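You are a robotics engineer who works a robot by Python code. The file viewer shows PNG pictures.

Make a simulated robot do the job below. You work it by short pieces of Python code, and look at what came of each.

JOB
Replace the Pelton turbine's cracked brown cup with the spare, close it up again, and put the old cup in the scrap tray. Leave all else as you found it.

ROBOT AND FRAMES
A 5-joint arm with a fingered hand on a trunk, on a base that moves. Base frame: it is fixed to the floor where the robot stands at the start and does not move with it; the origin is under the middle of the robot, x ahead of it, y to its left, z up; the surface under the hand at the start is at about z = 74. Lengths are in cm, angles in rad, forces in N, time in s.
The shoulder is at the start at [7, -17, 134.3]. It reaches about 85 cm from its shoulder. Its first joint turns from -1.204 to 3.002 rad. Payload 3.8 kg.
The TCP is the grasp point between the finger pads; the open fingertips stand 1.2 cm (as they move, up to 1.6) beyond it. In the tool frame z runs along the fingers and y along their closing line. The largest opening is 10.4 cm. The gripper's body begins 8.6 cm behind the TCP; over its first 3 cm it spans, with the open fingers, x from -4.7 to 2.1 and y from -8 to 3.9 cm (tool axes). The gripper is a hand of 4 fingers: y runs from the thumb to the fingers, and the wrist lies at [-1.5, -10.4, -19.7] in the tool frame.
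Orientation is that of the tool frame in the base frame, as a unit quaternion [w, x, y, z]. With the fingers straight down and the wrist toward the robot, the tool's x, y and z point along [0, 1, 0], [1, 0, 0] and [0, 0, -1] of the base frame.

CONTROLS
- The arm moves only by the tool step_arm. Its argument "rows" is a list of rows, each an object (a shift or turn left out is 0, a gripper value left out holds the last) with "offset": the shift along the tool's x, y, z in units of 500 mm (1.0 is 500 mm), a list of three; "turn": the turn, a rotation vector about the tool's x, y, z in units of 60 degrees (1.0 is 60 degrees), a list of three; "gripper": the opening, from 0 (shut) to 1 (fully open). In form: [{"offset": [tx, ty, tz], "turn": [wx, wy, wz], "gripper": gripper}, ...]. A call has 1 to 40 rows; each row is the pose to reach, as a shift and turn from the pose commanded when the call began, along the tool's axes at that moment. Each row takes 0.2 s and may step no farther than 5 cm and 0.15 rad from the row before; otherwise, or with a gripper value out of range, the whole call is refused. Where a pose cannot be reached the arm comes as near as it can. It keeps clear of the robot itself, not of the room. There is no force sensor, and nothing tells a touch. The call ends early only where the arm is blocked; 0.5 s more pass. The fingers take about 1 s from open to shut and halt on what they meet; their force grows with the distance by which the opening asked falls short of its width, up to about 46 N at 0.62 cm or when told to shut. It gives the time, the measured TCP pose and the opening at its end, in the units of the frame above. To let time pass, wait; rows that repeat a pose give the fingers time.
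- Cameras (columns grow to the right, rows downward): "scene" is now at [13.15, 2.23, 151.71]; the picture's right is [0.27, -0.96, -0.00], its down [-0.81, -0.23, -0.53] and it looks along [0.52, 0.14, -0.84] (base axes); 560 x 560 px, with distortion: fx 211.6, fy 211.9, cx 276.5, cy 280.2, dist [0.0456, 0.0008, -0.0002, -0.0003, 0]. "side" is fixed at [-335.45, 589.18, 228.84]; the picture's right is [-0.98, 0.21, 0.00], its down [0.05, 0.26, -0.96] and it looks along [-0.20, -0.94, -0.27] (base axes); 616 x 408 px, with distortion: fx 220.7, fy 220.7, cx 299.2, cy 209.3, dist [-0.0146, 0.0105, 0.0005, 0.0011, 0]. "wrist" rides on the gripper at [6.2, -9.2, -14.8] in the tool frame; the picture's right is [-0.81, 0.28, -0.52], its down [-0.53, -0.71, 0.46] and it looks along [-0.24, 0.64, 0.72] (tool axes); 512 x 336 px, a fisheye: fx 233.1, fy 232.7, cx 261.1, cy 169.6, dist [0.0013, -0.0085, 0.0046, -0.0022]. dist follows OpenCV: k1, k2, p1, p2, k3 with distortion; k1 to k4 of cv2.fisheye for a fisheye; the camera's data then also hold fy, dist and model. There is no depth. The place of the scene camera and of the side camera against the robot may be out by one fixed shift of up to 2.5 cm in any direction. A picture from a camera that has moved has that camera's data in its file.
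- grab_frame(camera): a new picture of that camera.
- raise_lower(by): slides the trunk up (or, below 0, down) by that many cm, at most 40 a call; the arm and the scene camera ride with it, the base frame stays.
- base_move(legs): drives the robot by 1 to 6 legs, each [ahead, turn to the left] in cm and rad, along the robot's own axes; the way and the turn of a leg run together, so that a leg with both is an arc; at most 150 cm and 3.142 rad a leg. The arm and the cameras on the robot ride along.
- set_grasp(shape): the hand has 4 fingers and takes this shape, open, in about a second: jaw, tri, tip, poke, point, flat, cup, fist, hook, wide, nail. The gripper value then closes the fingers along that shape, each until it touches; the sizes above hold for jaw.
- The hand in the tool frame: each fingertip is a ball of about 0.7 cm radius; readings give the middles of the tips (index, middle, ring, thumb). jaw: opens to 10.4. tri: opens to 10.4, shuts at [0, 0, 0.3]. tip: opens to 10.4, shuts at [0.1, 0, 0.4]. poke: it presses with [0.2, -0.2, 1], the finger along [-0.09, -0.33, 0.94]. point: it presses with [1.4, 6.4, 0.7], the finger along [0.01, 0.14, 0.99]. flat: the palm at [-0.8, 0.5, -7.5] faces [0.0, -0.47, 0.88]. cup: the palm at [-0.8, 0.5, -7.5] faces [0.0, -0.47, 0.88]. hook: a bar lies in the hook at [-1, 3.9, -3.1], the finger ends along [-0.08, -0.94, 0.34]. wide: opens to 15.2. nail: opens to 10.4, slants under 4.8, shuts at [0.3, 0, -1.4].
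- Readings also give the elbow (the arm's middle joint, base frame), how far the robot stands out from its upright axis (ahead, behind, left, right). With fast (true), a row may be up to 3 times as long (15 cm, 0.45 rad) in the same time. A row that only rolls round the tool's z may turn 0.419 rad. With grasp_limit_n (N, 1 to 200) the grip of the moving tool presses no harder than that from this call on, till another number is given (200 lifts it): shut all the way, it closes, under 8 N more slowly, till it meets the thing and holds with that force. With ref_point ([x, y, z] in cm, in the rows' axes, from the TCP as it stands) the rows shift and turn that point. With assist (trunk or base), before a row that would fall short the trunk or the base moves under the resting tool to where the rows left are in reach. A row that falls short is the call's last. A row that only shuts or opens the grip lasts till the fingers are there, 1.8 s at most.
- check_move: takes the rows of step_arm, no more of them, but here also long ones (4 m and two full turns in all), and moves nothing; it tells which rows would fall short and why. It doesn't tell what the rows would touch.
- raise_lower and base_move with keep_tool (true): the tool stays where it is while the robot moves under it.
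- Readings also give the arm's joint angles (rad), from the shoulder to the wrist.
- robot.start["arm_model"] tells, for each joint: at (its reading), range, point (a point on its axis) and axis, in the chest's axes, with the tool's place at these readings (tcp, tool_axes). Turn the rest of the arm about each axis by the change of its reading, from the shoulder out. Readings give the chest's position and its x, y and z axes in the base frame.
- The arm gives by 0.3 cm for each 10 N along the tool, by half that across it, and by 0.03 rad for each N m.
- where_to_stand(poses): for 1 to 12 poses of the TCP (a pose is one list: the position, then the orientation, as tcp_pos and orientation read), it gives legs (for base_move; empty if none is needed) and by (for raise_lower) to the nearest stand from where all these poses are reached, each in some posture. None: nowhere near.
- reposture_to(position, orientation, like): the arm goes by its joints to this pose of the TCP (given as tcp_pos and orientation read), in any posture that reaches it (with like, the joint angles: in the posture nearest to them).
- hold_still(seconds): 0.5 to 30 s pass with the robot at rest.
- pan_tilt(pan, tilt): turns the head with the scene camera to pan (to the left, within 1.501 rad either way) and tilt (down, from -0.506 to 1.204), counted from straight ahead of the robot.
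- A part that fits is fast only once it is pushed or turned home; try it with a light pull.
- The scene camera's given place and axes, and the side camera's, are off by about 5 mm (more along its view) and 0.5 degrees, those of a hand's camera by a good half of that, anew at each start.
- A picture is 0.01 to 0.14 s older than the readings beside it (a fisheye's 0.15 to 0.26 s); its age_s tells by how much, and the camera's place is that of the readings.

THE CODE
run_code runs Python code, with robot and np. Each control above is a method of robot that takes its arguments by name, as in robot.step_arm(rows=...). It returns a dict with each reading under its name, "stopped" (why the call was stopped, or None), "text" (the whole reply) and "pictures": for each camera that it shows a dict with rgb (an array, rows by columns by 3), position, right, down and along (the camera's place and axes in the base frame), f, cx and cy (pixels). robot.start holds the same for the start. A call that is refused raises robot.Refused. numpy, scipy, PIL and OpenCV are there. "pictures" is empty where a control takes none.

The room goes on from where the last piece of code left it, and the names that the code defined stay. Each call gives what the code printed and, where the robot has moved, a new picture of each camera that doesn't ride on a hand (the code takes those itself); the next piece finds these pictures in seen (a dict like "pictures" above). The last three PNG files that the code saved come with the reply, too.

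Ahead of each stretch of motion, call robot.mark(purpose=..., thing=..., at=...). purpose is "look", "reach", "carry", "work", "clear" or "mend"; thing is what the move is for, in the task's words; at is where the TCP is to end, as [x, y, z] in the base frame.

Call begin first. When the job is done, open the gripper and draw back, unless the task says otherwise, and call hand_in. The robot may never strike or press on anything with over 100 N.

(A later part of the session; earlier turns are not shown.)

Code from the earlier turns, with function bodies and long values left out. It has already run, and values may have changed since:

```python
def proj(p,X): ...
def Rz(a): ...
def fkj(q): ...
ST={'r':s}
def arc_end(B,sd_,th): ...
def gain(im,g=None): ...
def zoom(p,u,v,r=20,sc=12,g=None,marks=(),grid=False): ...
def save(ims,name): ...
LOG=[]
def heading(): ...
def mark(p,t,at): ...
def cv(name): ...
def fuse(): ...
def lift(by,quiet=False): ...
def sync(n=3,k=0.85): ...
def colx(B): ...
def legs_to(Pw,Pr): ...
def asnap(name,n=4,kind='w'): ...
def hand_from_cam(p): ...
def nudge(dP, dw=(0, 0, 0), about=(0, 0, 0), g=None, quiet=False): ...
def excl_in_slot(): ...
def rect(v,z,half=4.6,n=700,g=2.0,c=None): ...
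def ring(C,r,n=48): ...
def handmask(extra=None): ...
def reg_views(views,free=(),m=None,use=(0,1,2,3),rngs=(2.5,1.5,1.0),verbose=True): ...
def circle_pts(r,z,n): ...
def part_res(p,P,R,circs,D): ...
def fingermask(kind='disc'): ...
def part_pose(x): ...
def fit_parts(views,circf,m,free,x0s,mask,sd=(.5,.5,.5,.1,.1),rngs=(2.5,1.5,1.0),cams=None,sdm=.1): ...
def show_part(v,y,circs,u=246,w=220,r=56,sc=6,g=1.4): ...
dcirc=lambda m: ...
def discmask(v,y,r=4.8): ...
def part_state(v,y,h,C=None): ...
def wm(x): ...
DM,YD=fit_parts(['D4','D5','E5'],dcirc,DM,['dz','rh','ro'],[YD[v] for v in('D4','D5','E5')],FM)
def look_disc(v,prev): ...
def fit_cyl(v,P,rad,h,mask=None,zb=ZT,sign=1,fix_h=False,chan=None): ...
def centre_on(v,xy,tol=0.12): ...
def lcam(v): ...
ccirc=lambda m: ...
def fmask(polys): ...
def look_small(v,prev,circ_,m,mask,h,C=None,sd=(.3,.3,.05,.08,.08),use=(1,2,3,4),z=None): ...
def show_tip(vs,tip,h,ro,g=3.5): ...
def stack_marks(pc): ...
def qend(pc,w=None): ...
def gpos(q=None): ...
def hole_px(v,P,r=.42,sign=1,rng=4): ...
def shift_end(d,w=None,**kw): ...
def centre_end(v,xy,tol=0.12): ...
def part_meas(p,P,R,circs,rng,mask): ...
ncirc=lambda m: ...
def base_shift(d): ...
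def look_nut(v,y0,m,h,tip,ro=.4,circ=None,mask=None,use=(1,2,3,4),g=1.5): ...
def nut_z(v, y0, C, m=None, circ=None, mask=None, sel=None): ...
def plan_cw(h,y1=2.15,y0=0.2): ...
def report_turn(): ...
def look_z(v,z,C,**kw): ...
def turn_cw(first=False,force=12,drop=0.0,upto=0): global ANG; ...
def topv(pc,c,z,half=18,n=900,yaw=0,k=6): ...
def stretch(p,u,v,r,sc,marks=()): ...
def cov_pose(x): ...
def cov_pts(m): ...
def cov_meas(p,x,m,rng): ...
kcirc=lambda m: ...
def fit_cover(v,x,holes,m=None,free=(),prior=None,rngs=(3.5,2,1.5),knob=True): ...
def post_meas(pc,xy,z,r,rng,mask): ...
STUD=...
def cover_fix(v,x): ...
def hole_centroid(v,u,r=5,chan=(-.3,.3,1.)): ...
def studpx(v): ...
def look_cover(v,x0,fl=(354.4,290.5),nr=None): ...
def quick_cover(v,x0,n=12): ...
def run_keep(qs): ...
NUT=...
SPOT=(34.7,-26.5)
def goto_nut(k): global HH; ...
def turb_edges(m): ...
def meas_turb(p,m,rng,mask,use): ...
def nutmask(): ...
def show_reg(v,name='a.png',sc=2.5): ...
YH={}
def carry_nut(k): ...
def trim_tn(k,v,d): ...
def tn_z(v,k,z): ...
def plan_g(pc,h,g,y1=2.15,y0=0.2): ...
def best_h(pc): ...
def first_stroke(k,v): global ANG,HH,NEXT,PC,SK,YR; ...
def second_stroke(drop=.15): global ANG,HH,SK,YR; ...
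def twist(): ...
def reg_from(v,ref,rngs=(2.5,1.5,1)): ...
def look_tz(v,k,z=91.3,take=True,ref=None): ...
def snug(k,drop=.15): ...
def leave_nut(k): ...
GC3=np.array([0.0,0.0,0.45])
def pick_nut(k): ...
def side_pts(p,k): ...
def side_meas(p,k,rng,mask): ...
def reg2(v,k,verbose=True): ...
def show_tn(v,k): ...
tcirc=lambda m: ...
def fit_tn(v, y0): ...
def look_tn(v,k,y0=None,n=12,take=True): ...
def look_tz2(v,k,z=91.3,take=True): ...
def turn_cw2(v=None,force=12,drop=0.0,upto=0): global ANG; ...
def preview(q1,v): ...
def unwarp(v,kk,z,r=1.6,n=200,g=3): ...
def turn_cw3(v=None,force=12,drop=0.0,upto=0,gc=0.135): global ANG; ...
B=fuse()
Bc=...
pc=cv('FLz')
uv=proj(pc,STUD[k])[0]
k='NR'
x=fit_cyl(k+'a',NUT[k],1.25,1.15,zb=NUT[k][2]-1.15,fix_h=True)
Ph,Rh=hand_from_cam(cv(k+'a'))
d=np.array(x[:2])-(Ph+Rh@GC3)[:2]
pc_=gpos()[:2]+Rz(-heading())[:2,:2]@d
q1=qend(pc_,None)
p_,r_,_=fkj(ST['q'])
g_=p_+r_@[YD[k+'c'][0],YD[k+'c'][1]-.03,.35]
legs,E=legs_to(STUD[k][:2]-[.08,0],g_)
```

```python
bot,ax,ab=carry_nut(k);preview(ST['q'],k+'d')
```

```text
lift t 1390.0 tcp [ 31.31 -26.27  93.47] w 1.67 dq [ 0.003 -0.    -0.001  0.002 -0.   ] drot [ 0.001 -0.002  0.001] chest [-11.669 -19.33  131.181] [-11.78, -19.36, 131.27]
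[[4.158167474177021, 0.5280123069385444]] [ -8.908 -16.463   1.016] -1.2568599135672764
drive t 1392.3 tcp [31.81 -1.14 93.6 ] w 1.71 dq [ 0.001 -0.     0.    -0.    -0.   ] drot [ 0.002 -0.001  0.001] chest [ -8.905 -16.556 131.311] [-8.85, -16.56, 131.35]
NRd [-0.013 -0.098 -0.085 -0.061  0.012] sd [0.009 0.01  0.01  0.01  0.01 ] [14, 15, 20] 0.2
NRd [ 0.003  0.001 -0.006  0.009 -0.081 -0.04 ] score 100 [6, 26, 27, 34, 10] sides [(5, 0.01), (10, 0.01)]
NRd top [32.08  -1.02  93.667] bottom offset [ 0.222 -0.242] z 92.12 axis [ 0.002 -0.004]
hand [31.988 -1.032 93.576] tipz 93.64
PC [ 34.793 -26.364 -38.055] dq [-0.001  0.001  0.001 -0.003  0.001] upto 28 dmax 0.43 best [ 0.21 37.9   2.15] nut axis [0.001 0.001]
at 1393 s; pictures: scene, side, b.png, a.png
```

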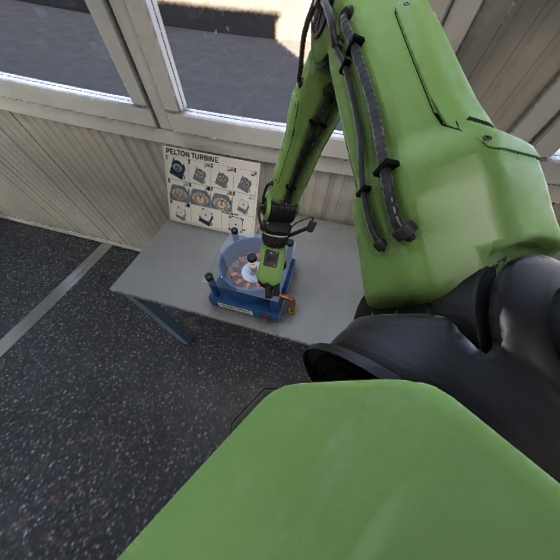

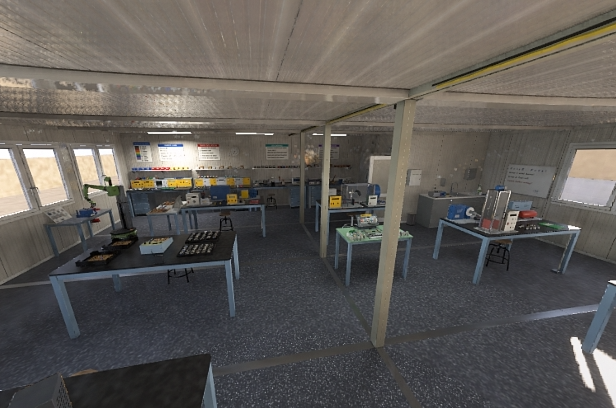

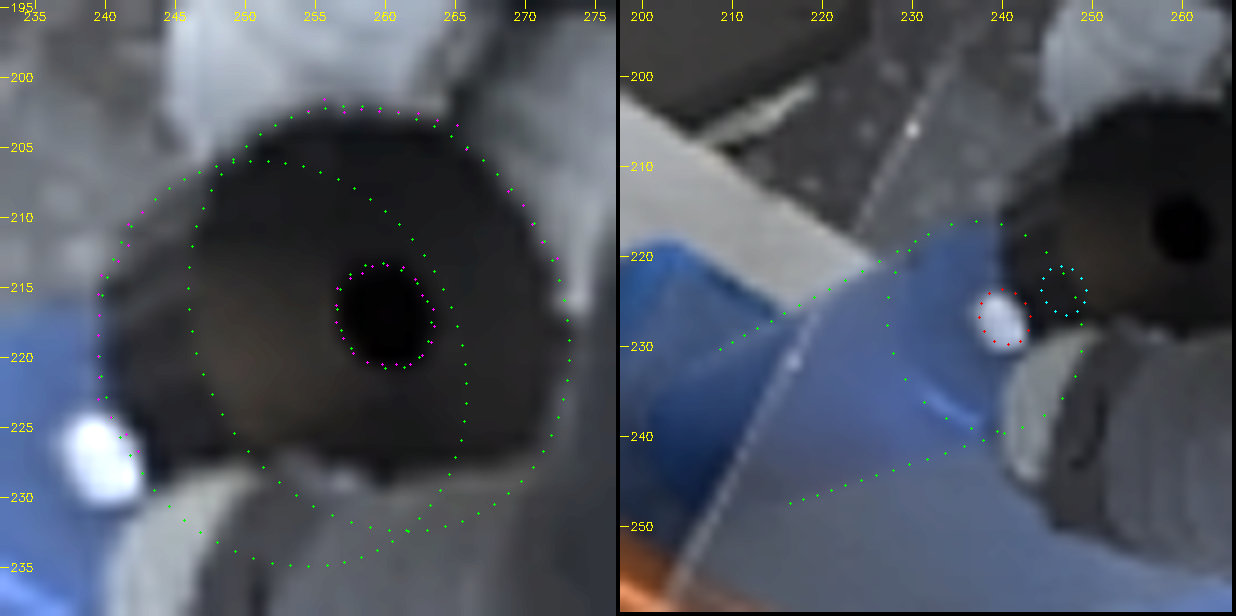

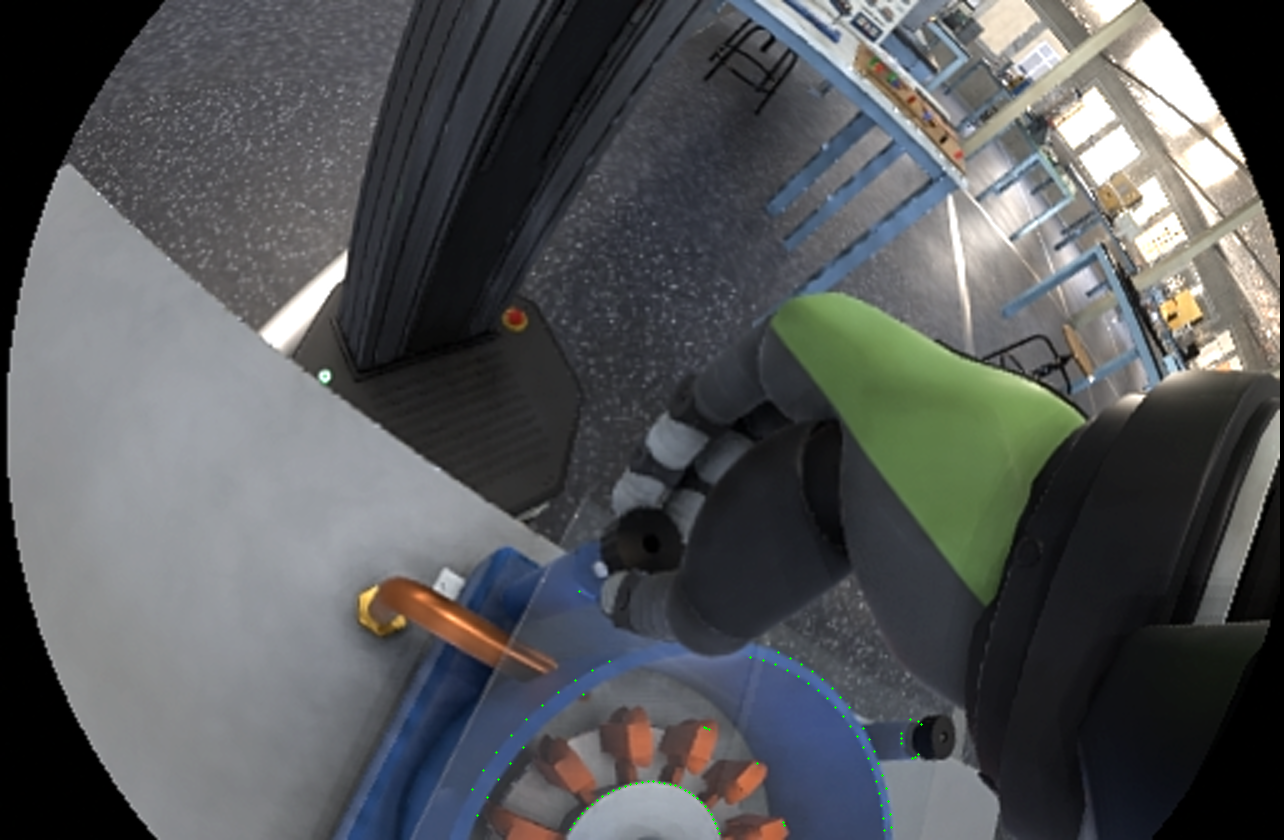

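```python
YH[k][:2]=YD['NRd'][:2]
q1,dz=nudge([-.22,.22],about=ab);preview(q1,'NRd')
bot,ax,ab=trim_tn(k,'NRe',[-.22,.22])
```

```text
nudge dz 0.44
PC [ 34.862 -26.061 -37.615] dq [-0.003  0.008 -0.002  0.     0.008] upto 12 dmax 0.27 best [ 0.21 37.55  2.15] nut axis [0.001 0.001]
nudge dz 0.44
 t 1393.4 tcp [31.68 -0.88 93.98] w 1.69 dq [-0.     0.003 -0.001 -0.002 -0.002] drot [ 0.002 -0.004  0.002] chest [ -8.815 -16.514 131.251] [-8.88, -16.58, 131.35]
NRe [-0.008 -0.097 -0.086 -0.065  0.01 ] sd [0.009 0.011 0.01  0.012 0.01 ] [14, 13, 20] 0.21
NRe [ 0.002 -0.001 -0.001  0.061 -0.16  -0.15 ] score 98 [6, 27, 29, 34, 8] sides [(13, -0.02)]
NRe top [31.978 -0.86  93.989] bottom offset [ 0.121 -0.08 ] z 92.44 axis [ 0.002 -0.006]
hand [31.886 -0.868 93.897] tipz 94.08
at 1393 s; pictures: scene, side, b.png
```

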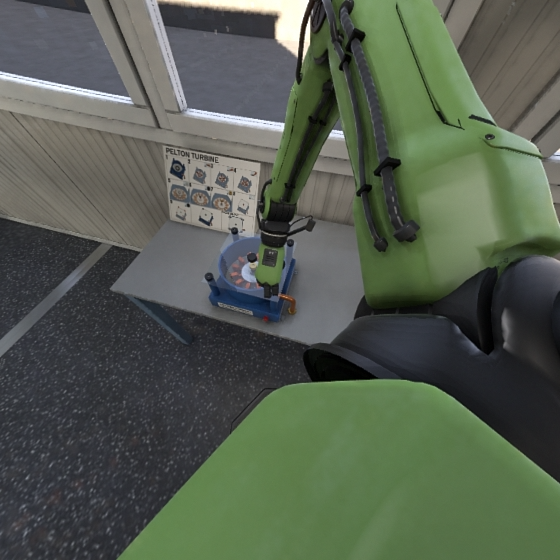

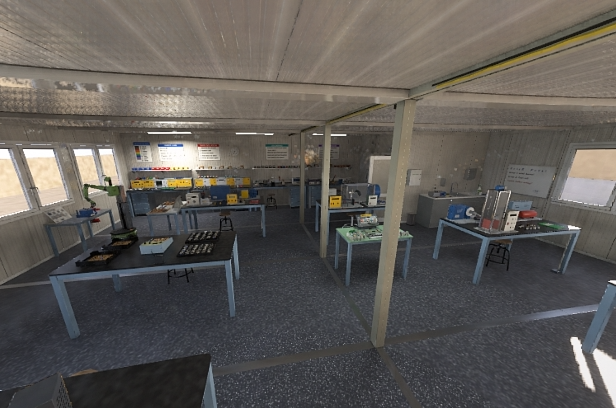

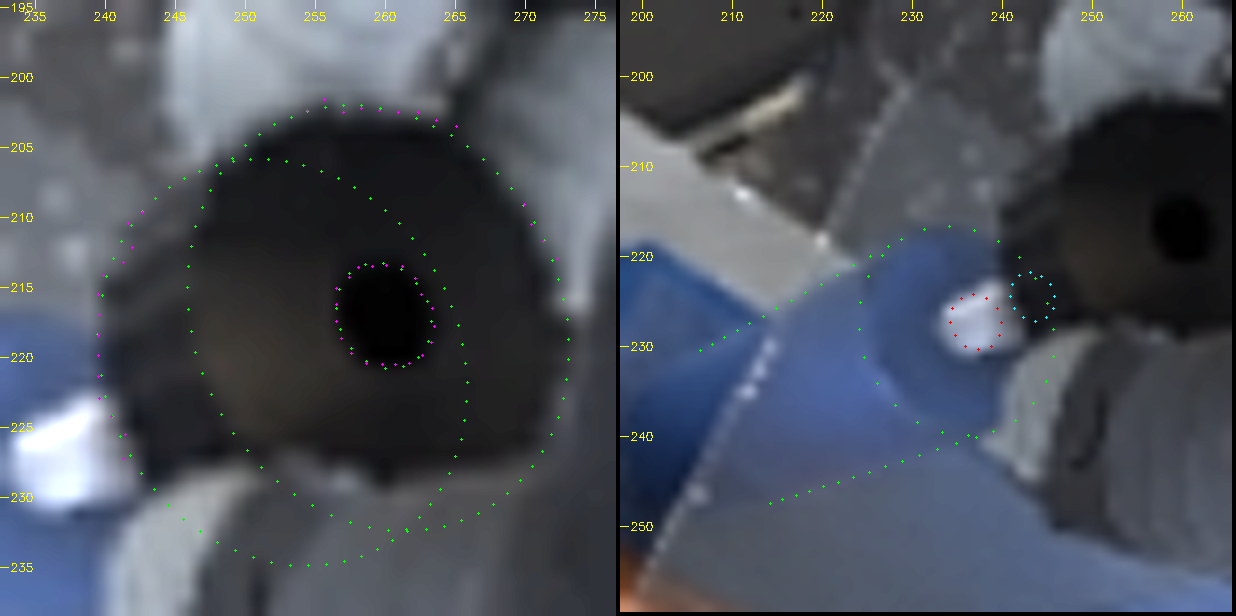

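```python
lift(91.15-bot[2]);bot,ax,ab=look_tn('NRf',k);show_tip(['NRe','NRf'],STUD[k],1.55,.31,2.5)
```

```text
lift t 1394.3 tcp [31.66 -0.82 92.77] w 1.69 dq [-0.002  0.001 -0.001 -0.002 -0.002] drot [ 0.002 -0.004  0.001] chest [ -8.835 -16.454 130.041] [-8.94, -16.52, 130.01]
NRf [-0.008 -0.089 -0.085 -0.06   0.015] sd [0.009 0.011 0.01  0.011 0.011] [13, 13, 20] 0.2
NRf [ 0.006  0.001 -0.001  0.116 -0.075 -0.238] score 94 [8, 24, 27, 33, 10] sides [(1, -0.02), (12, -0.05)]
NRf top [32.002 -0.851 92.718] bottom offset [ 0.15  -0.078] z 91.17 axis [-0.001 -0.001]
hand [31.919 -0.859 92.628] tipz 92.77
NRe tip [243.381 224.487] hole bottom [250.68 221.34] top [259.942 217.033] along -1.21 cm, across -0.02 cm
NRf tip [250.058 221.136] hole bottom [250.599 221.287] top [259.965 216.948] along -0.06 cm, across -0.03 cm
at 1394 s; pictures: scene, side, b.png, c.png
```

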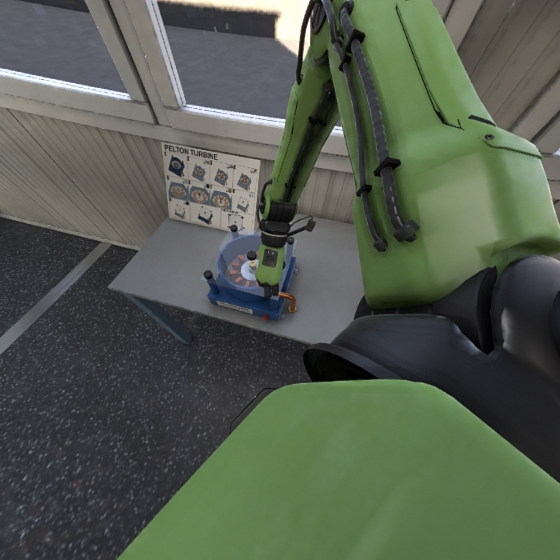

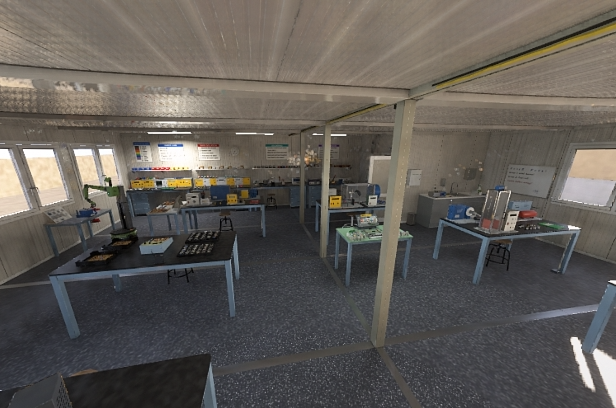

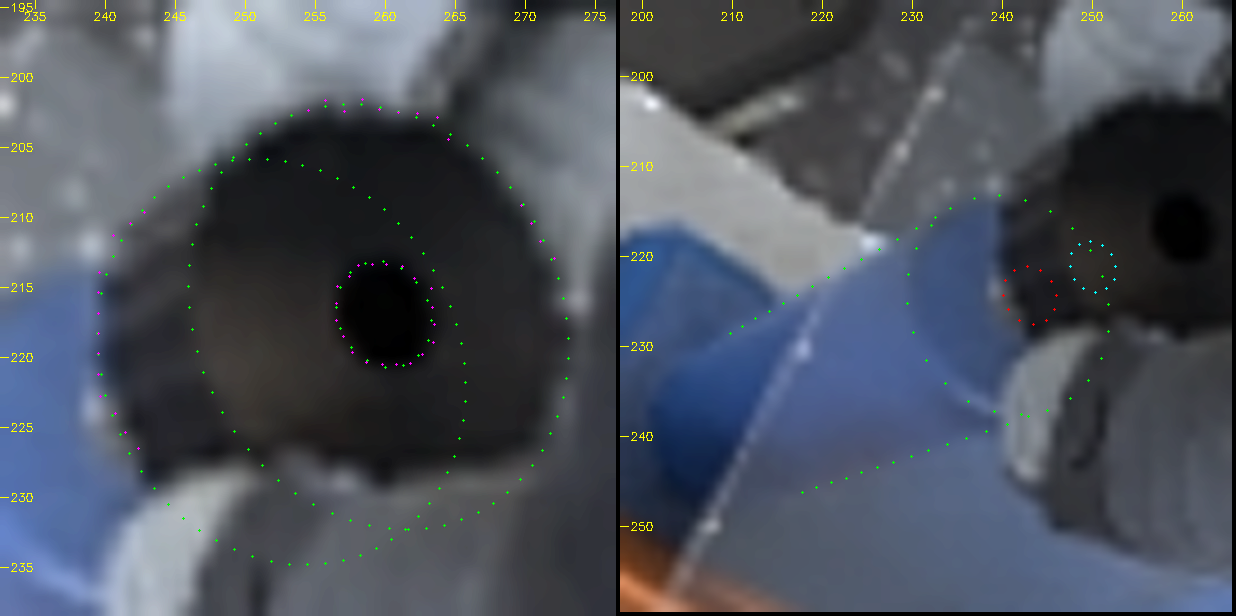

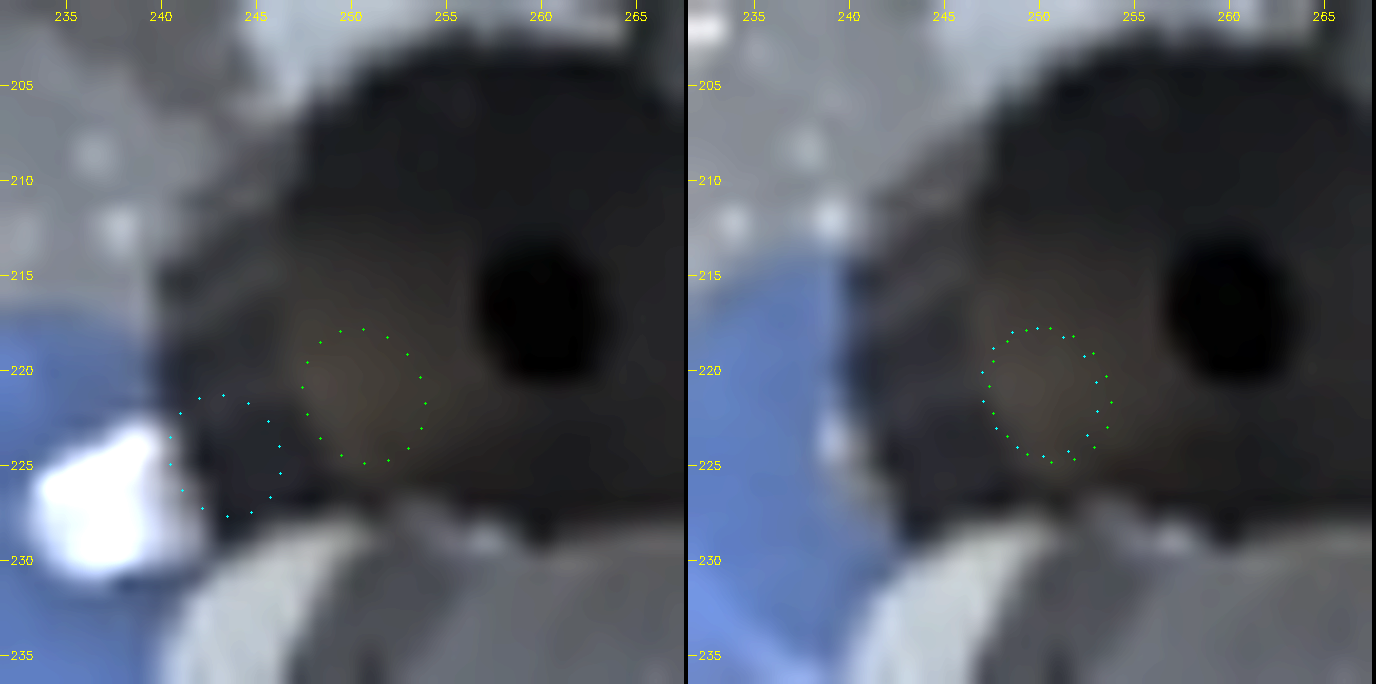

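```python
bot,ax,ab=trim_tn(k,'NRg',[-.115,.055]);preview(ST['q'],'NRg');show_tip(['NRf','NRg'],STUD[k],1.55,.31,2.5)
```

```text
nudge dz 0.14
 t 1394.8 tcp [31.56 -0.79 92.78] w 1.69 dq [-0.003  0.001 -0.001 -0.004 -0.003] drot [ 0.002 -0.004  0.002] chest [ -8.82  -16.479 129.909] [-8.93, -16.52, 130.01]
NRg [-0.013 -0.094 -0.085 -0.062  0.015] sd [0.01  0.011 0.01  0.011 0.011] [13, 14, 20] 0.22
NRg [ 0.003 -0.    -0.002  0.089 -0.124 -0.188] score 93 [7, 24, 28, 31, 7] sides [(1, 0.31), (10, -0.06)]
NRg top [31.865 -0.834 92.847] bottom offset [ 0.011 -0.064] z 91.30 axis [-0.  0.]
hand [31.777 -0.847 92.756] tipz 92.91
PC [ 34.843 -25.932 -37.473] dq [-0.004  0.01  -0.003  0.002  0.011] upto 13 dmax 0.22 best [ 0.21 37.48  2.15] nut axis [0.003 0.005]
NRf tip [250.058 221.136] hole bottom [250.599 221.287] top [259.965 216.948] along -0.06 cm, across -0.03 cm
NRg tip [248.706 222.749] hole bottom [250.641 221.327] top [259.998 217.031] along -0.35 cm, across 0.04 cm
at 1395 s; pictures: scene, side, b.png, c.png
```

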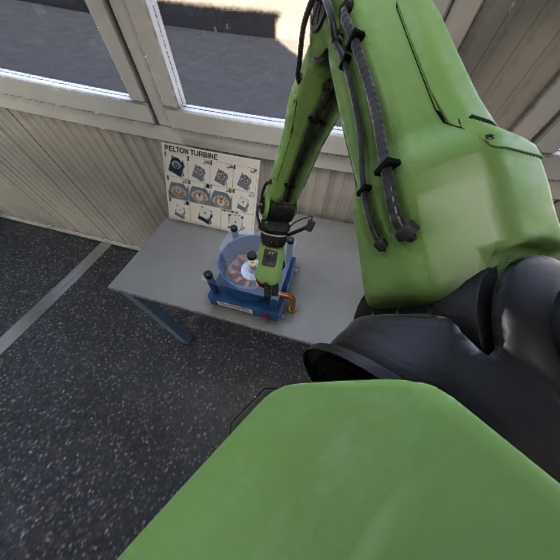

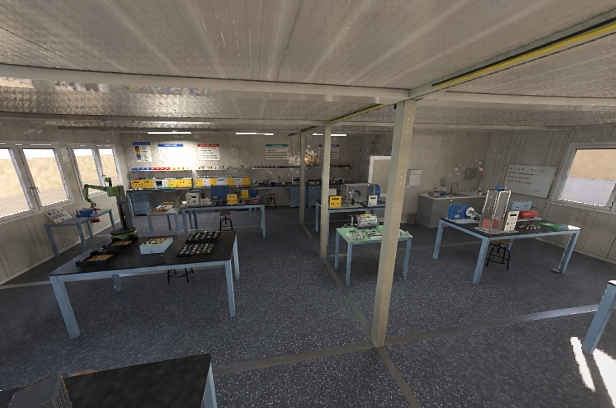

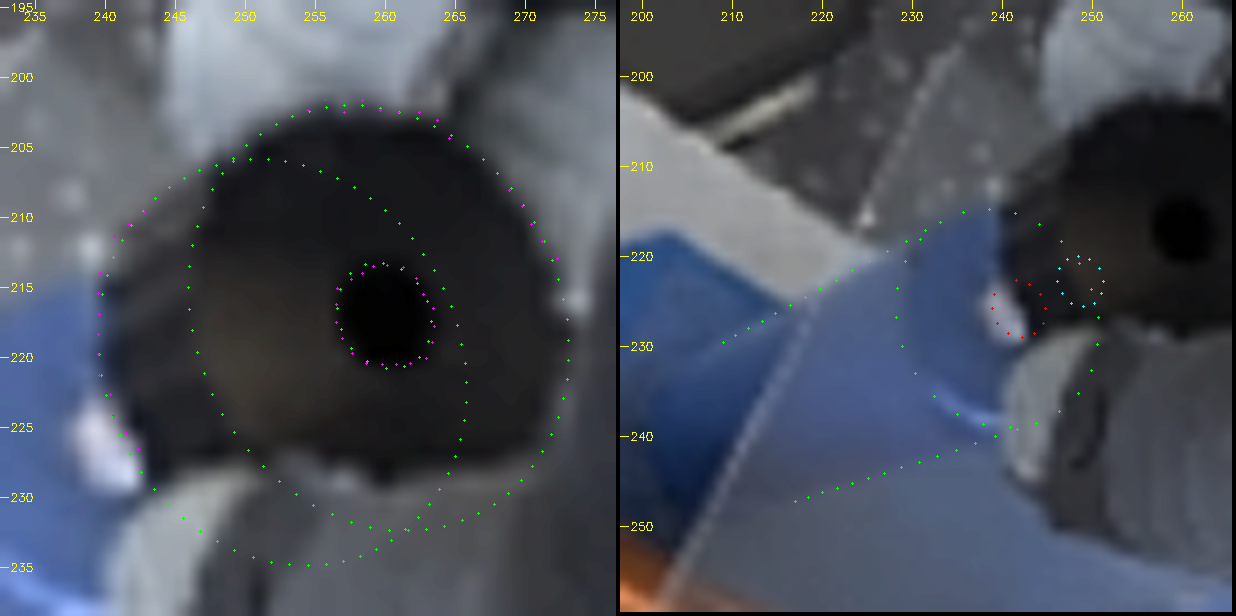

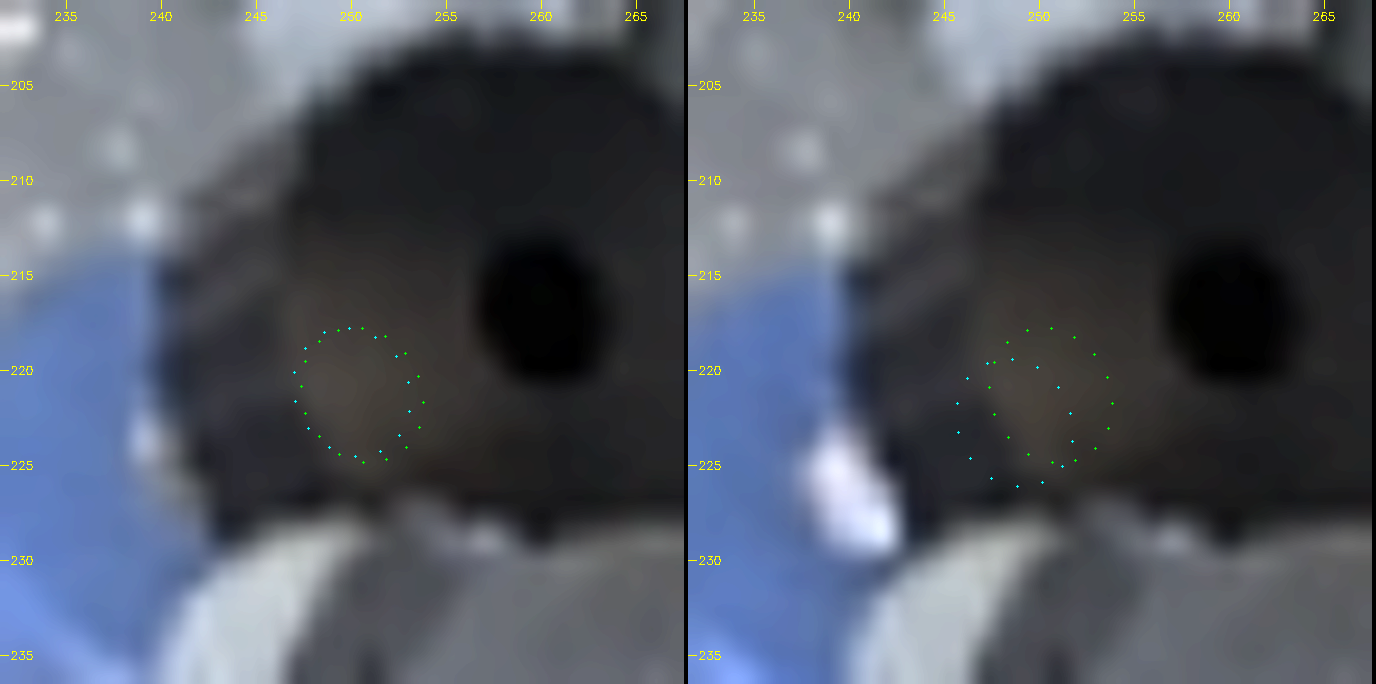

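```python
mark('work','thumb nut',[STUD[k][0],STUD[k][1],91.2])
lift(90.35-bot[2]);bot,ax,ab=look_tn('NRh',k)
```

```text
lift t 1395.6 tcp [31.54 -0.8  91.96] w 1.69 dq [ 0.     0.002  0.001 -0.003 -0.001] drot [ 0.002 -0.004  0.002] chest [ -8.84  -16.489 129.089] [-8.79, -16.56, 129.05]
NRh [ 0.002 -0.081 -0.085 -0.071  0.008] sd [0.009 0.011 0.01  0.016 0.011] [14, 14, 20] 0.21
NRh [ 0.003  0.002  0.    -0.011  0.01  -0.076] score 89 [6, 23, 25, 31, 6] sides [(3, 0.18), (12, -0.13)]
NRh top [31.808 -0.762 91.981] bottom offset [-0.062  0.021] z 90.43 axis [ 0.01  -0.008]
hand [31.733 -0.761 91.891] tipz 91.95
at 1396 s; pictures: scene, side, b.png
```

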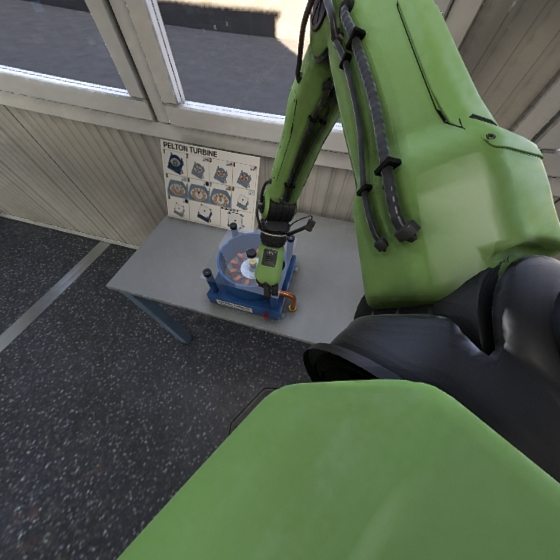

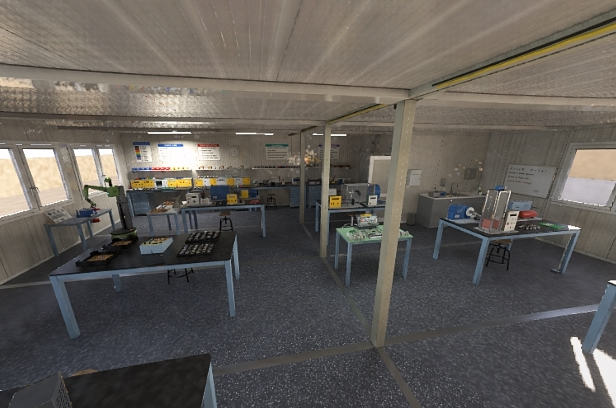

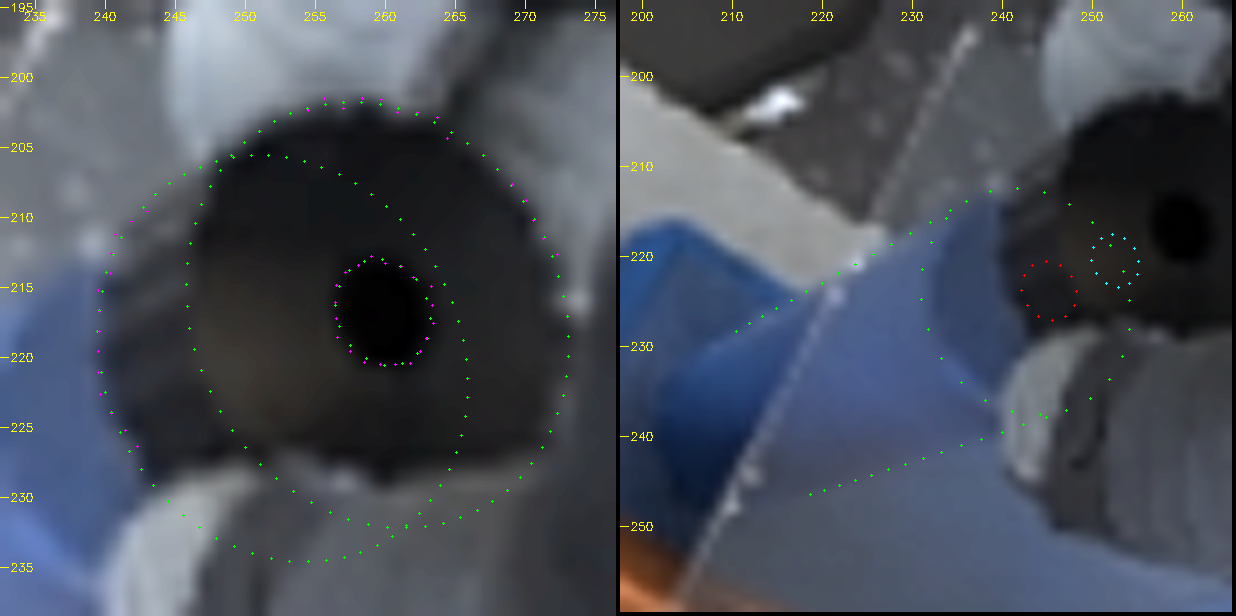

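```python
lift(-0.75);bot,ax,ab=look_tn('NRi',k);preview(ST['q'],'NRh')
```

```text
lift t 1396.3 tcp [31.53 -0.81 91.15] w 1.7 dq [-0.001  0.001  0.001 -0.006 -0.003] drot [ 0.002 -0.004  0.002] chest [ -8.85  -16.5   128.279] [-8.88, -16.56, 128.49]
NRi [-0.026 -0.062 -0.085 -0.068  0.006] sd [0.011 0.013 0.01  0.014 0.012] [13, 13, 16] 0.26
NRi [ 0.006 -0.    -0.002 -0.02   0.007 -0.016] score 82 [5, 22, 27, 29, 3] sides [(12, -0.06)]
NRi top [31.712 -0.728 91.306] bottom offset [-0.152  0.059] z 89.76 axis [ 0.006 -0.011]
hand [31.656 -0.753 91.217] tipz 91.26
PC [ 34.825 -25.922 -37.474] dq [-0.004  0.01  -0.003  0.002  0.011] upto 0 dmax 0.22 best [ 0.21 37.48  2.15] nut axis [ 0.012 -0.002]
at 1396 s; pictures: scene, side, b.png
```

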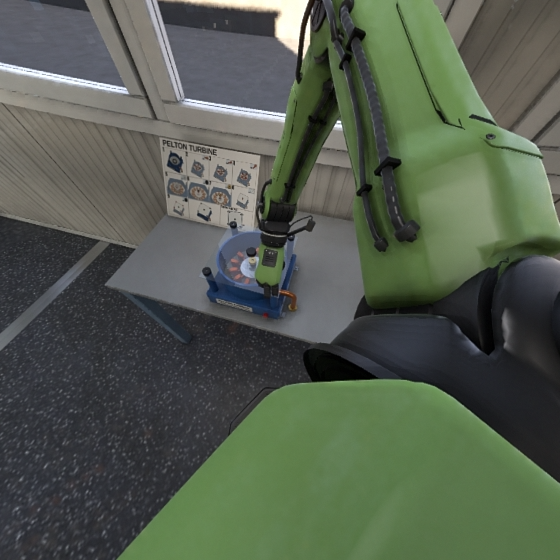

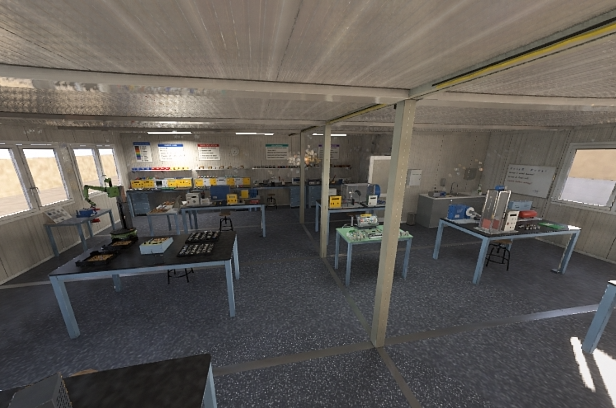

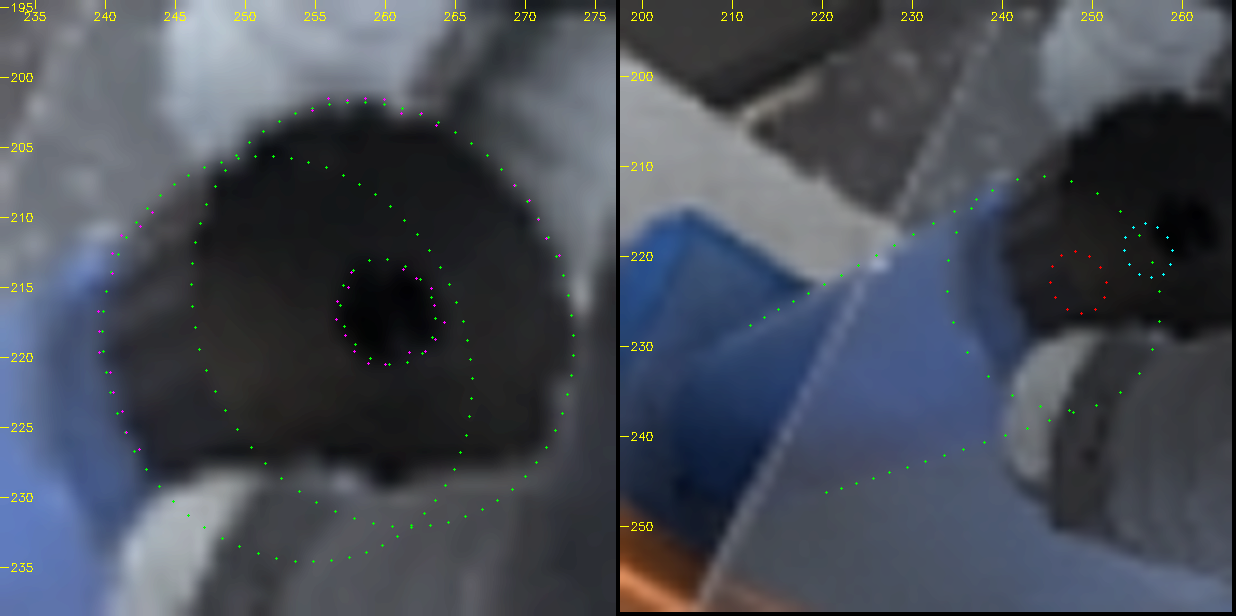

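```python
first_stroke(k,'NRh');look_tz2('NR1',k,91.35);second_stroke();look_tz2('NR2',k,91.35)
save([zoom(cv(v),258,217,22,14,g=2.5) for v in('NR1','NR2')],'a.png')
```

```text
g [-0.014 -0.071  0.35 ] PC [ 34.825 -25.922 -37.474] upto 0 next (np.float64(0.20763904570620895), np.float64(37.480000000000004), 2.15) [-0.004  0.01  -0.003  0.002  0.011]
turned 1.9 dev [ 0.092 -0.001 -0.258] drot [ 0.001  0.001 -0.002] w 1.75 [[0.99, 1.43], [-0.89, 1.31], [0.09, -1.79]] twist -0.01
NR1 nut top 91.325 hand [32.183 -0.792 91.128] 14 ANG 1.9
turned 3.9 dev [ 0.007  0.039 -0.112] drot [ 0.003 -0.005 -0.002] w 1.34 [[0.89, 0.9], [-0.94, 1.14], [0.05, -1.31]] twist -0.03
NR2 nut top 91.143 hand [31.76  -1.121 91.384] 64 ANG 3.9
at 1410 s; pictures: scene, side, a.png
```

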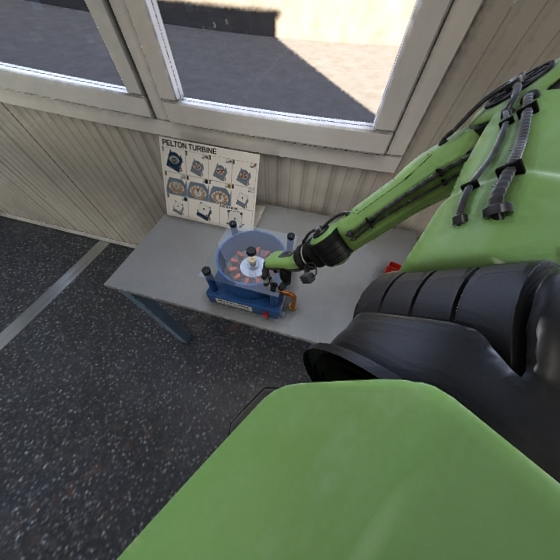

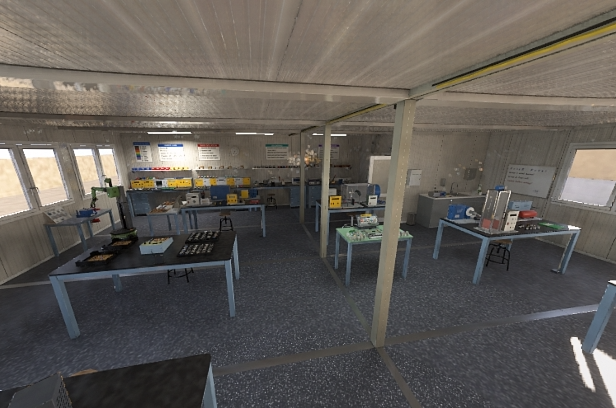

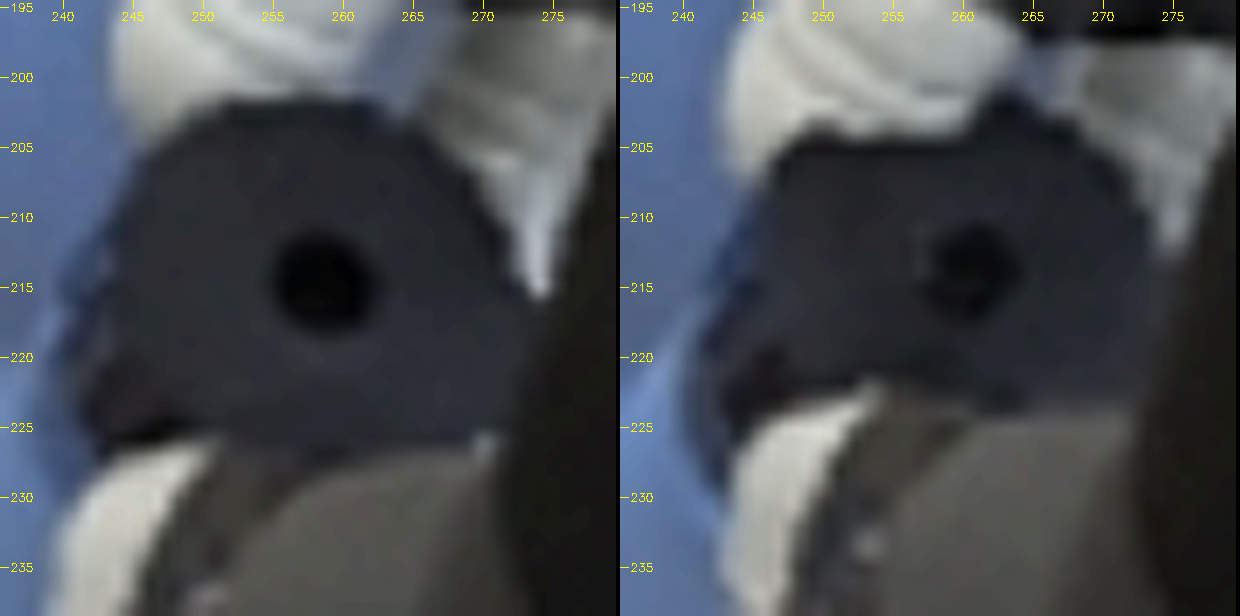

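```python
for i in range(4):
    turn_cw3('NR%d'%(3+i),upto=1,gc=.14)
    if twist()>.09: break
asnap('NR7',10)
save([zoom(cv(v),258,217,22,9,g=4) for v in('NR3','NR%d'%(3+i),'NR7')],'a.png')
```

```text
NR3 nut top 91.362 hand [31.754 -0.696 91.039] 91 ANG 3.9
   stud in tool [ 0.088 -0.075  0.442]
turned 5.8 dev [ 0.074  0.042 -0.053] drot [ 0.005  0.006 -0.001] w 2.04 [[0.87, 1.53], [-1.04, 1.44], [0.09, -1.65]] twist -0.06
NR4 nut top 91.299 hand [31.759 -0.712 91.046] 94 ANG 5.8
   stud in tool [ 0.074 -0.071  0.449]
turned 7.7 dev [ 0.054  0.    -0.163] drot [0.005 0.002 0.002] w 1.59 [[0.91, 1.27], [-0.94, 1.43], [-0.02, -1.56]] twist 0.00
NR5 nut top 91.383 hand [31.757 -0.772 91.029] 93 ANG 7.7
   stud in tool [ 0.011 -0.075  0.433]
turned 9.6 dev [ 0.154 -0.02  -0.133] drot [0.002 0.    0.001] w 1.91 [[0.87, 1.43], [-0.9, 1.27], [0.14, -1.66]] twist -0.05
NR6 nut top 91.305 hand [31.757 -0.638 91.076] 94 ANG 9.6
   stud in tool [ 0.147 -0.071  0.476]
turned 11.4 dev [ 0.104  0.002 -0.113] drot [-0.002 -0.001  0.001] w 2.06 [[0.77, 1.67], [-0.9, 1.57], [0.05, -1.69]] twist -0.03
at 1444 s; pictures: scene, side, a.png
```

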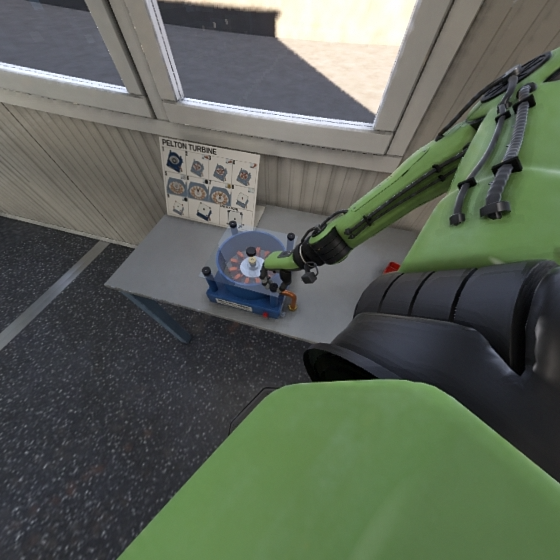

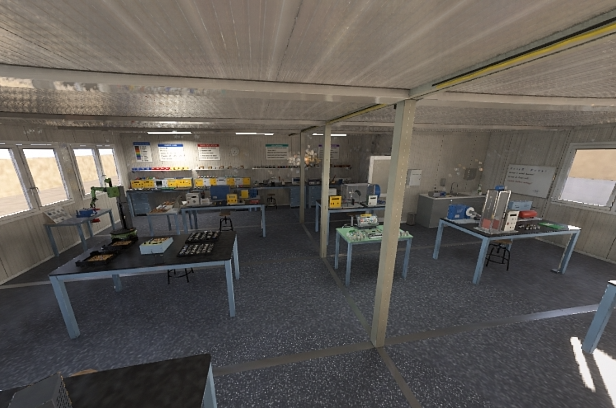

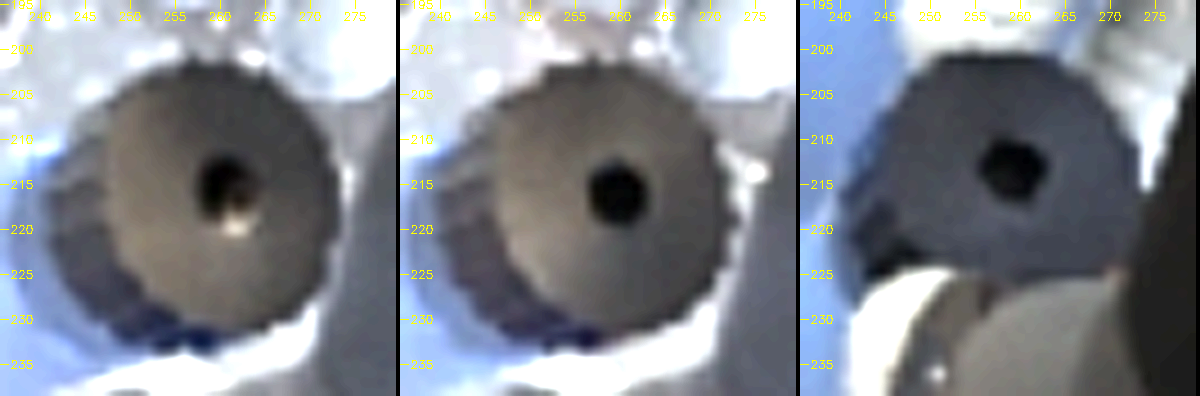

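```python
for i in range(4):
    turn_cw3('NR%d'%(8+i),upto=1,gc=.135)
    if twist()>.09: break
asnap('NR12',10)
save([zoom(cv(v),256,217,24,8,g=3) for v in('NR3','NR6','NR%d'%(8+i))],'a.png');save([zoom(cv(v),258,217,22,9,g=4) for v in('NR1','NR7','NR12')],'b.png')
```

```text
NR8 nut top 91.269 hand [31.765 -0.632 91.098] 91 ANG 11.4
   stud in tool [ 0.152 -0.061  0.498]
turned 13.3 dev [ 0.054  0.062 -0.163] drot [0.002 0.002 0.001] w 1.98 [[0.72, 1.59], [-0.92, 1.49], [0.1, -1.65]] twist -0.06
NR9 nut top 91.229 hand [31.79  -0.658 91.075] 92 ANG 13.3
   stud in tool [ 0.125 -0.038  0.475]
turned 15.2 dev [ 0.064  0.1   -0.093] drot [0.002 0.    0.001] w 1.65 [[0.88, 1.19], [-0.88, 1.14], [0.0, -1.42]] twist 0.00
NR10 nut top 91.236 hand [31.754 -0.727 91.036] 92 ANG 15.2
   stud in tool [ 0.056 -0.077  0.44 ]
turned 17.1 dev [-0.036 -0.027 -0.113] drot [0.    0.001 0.001] w 1.63 [[0.79, 1.25], [-0.75, 1.33], [-0.08, -1.39]] twist 0.04
NR11 nut top 91.294 hand [31.693 -0.67  91.071] 93 ANG 17.1
   stud in tool [ 0.115 -0.135  0.476]
turned 19.0 dev [-0.076  0.062 -0.143] drot [-0.002  0.003 -0.001] w 1.37 [[0.96, 1.17], [-0.9, 1.37], [0.06, -1.47]] twist -0.01
at 1478 s; pictures: scene, side, a.png, b.png
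```

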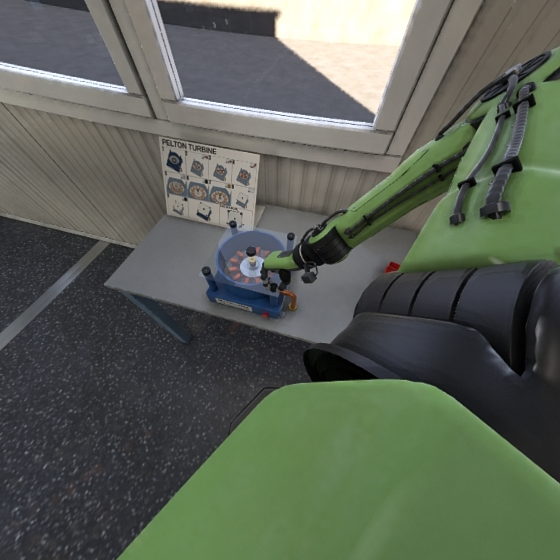

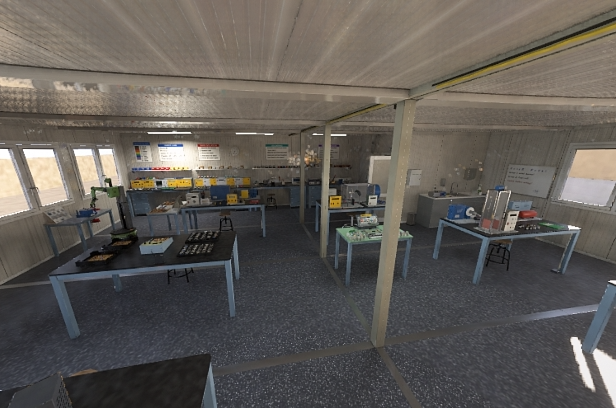

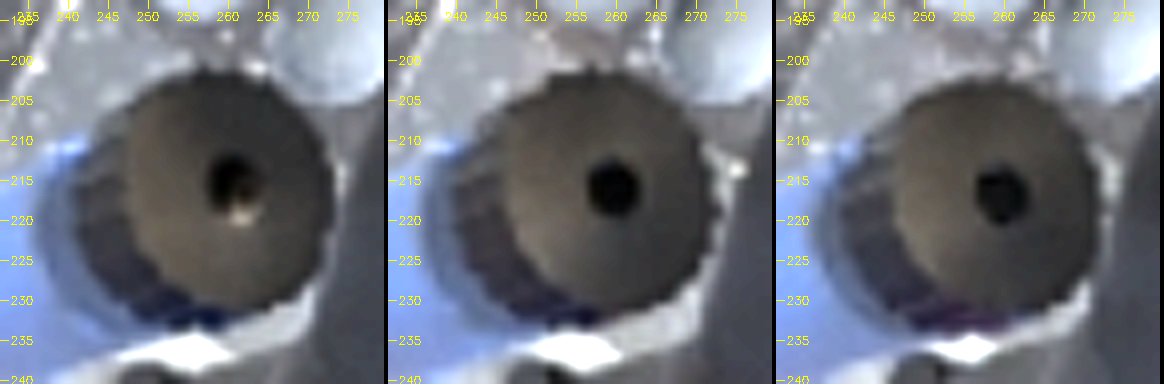

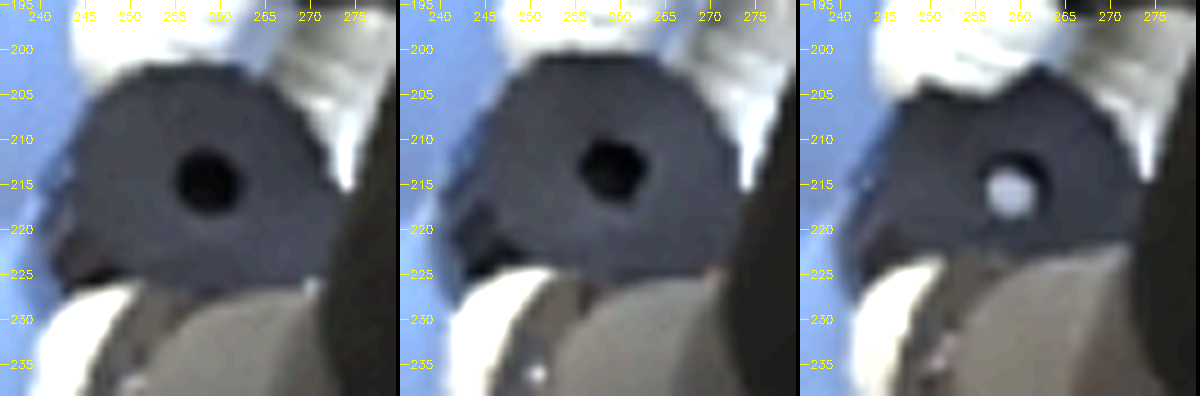

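```python
for i in range(2):
    turn_cw3('NR%d'%(13+i),upto=4,force=20,gc=.11,drop=.1 if i==0 else 0)
    if twist()>.07: break
asnap('NR15',10)
save([zoom(cv(v),258,217,22,9,g=3) for v in('NR12','NR%d'%(13+i),'NR15')],'a.png')
```

```text
NR13 nut top 91.168 hand [31.697 -0.74  91.007] 83 ANG 19.0
   stud in tool [ 0.043 -0.134  0.414]
turned 20.7 dev [ 0.176 -0.122  0.01 ] drot [0.    0.    0.007] w 1.23 [[0.84, 1.19], [-0.87, 1.13], [-0.56, -1.22]] twist 0.23
at 1487 s; pictures: scene, side, a.png
```

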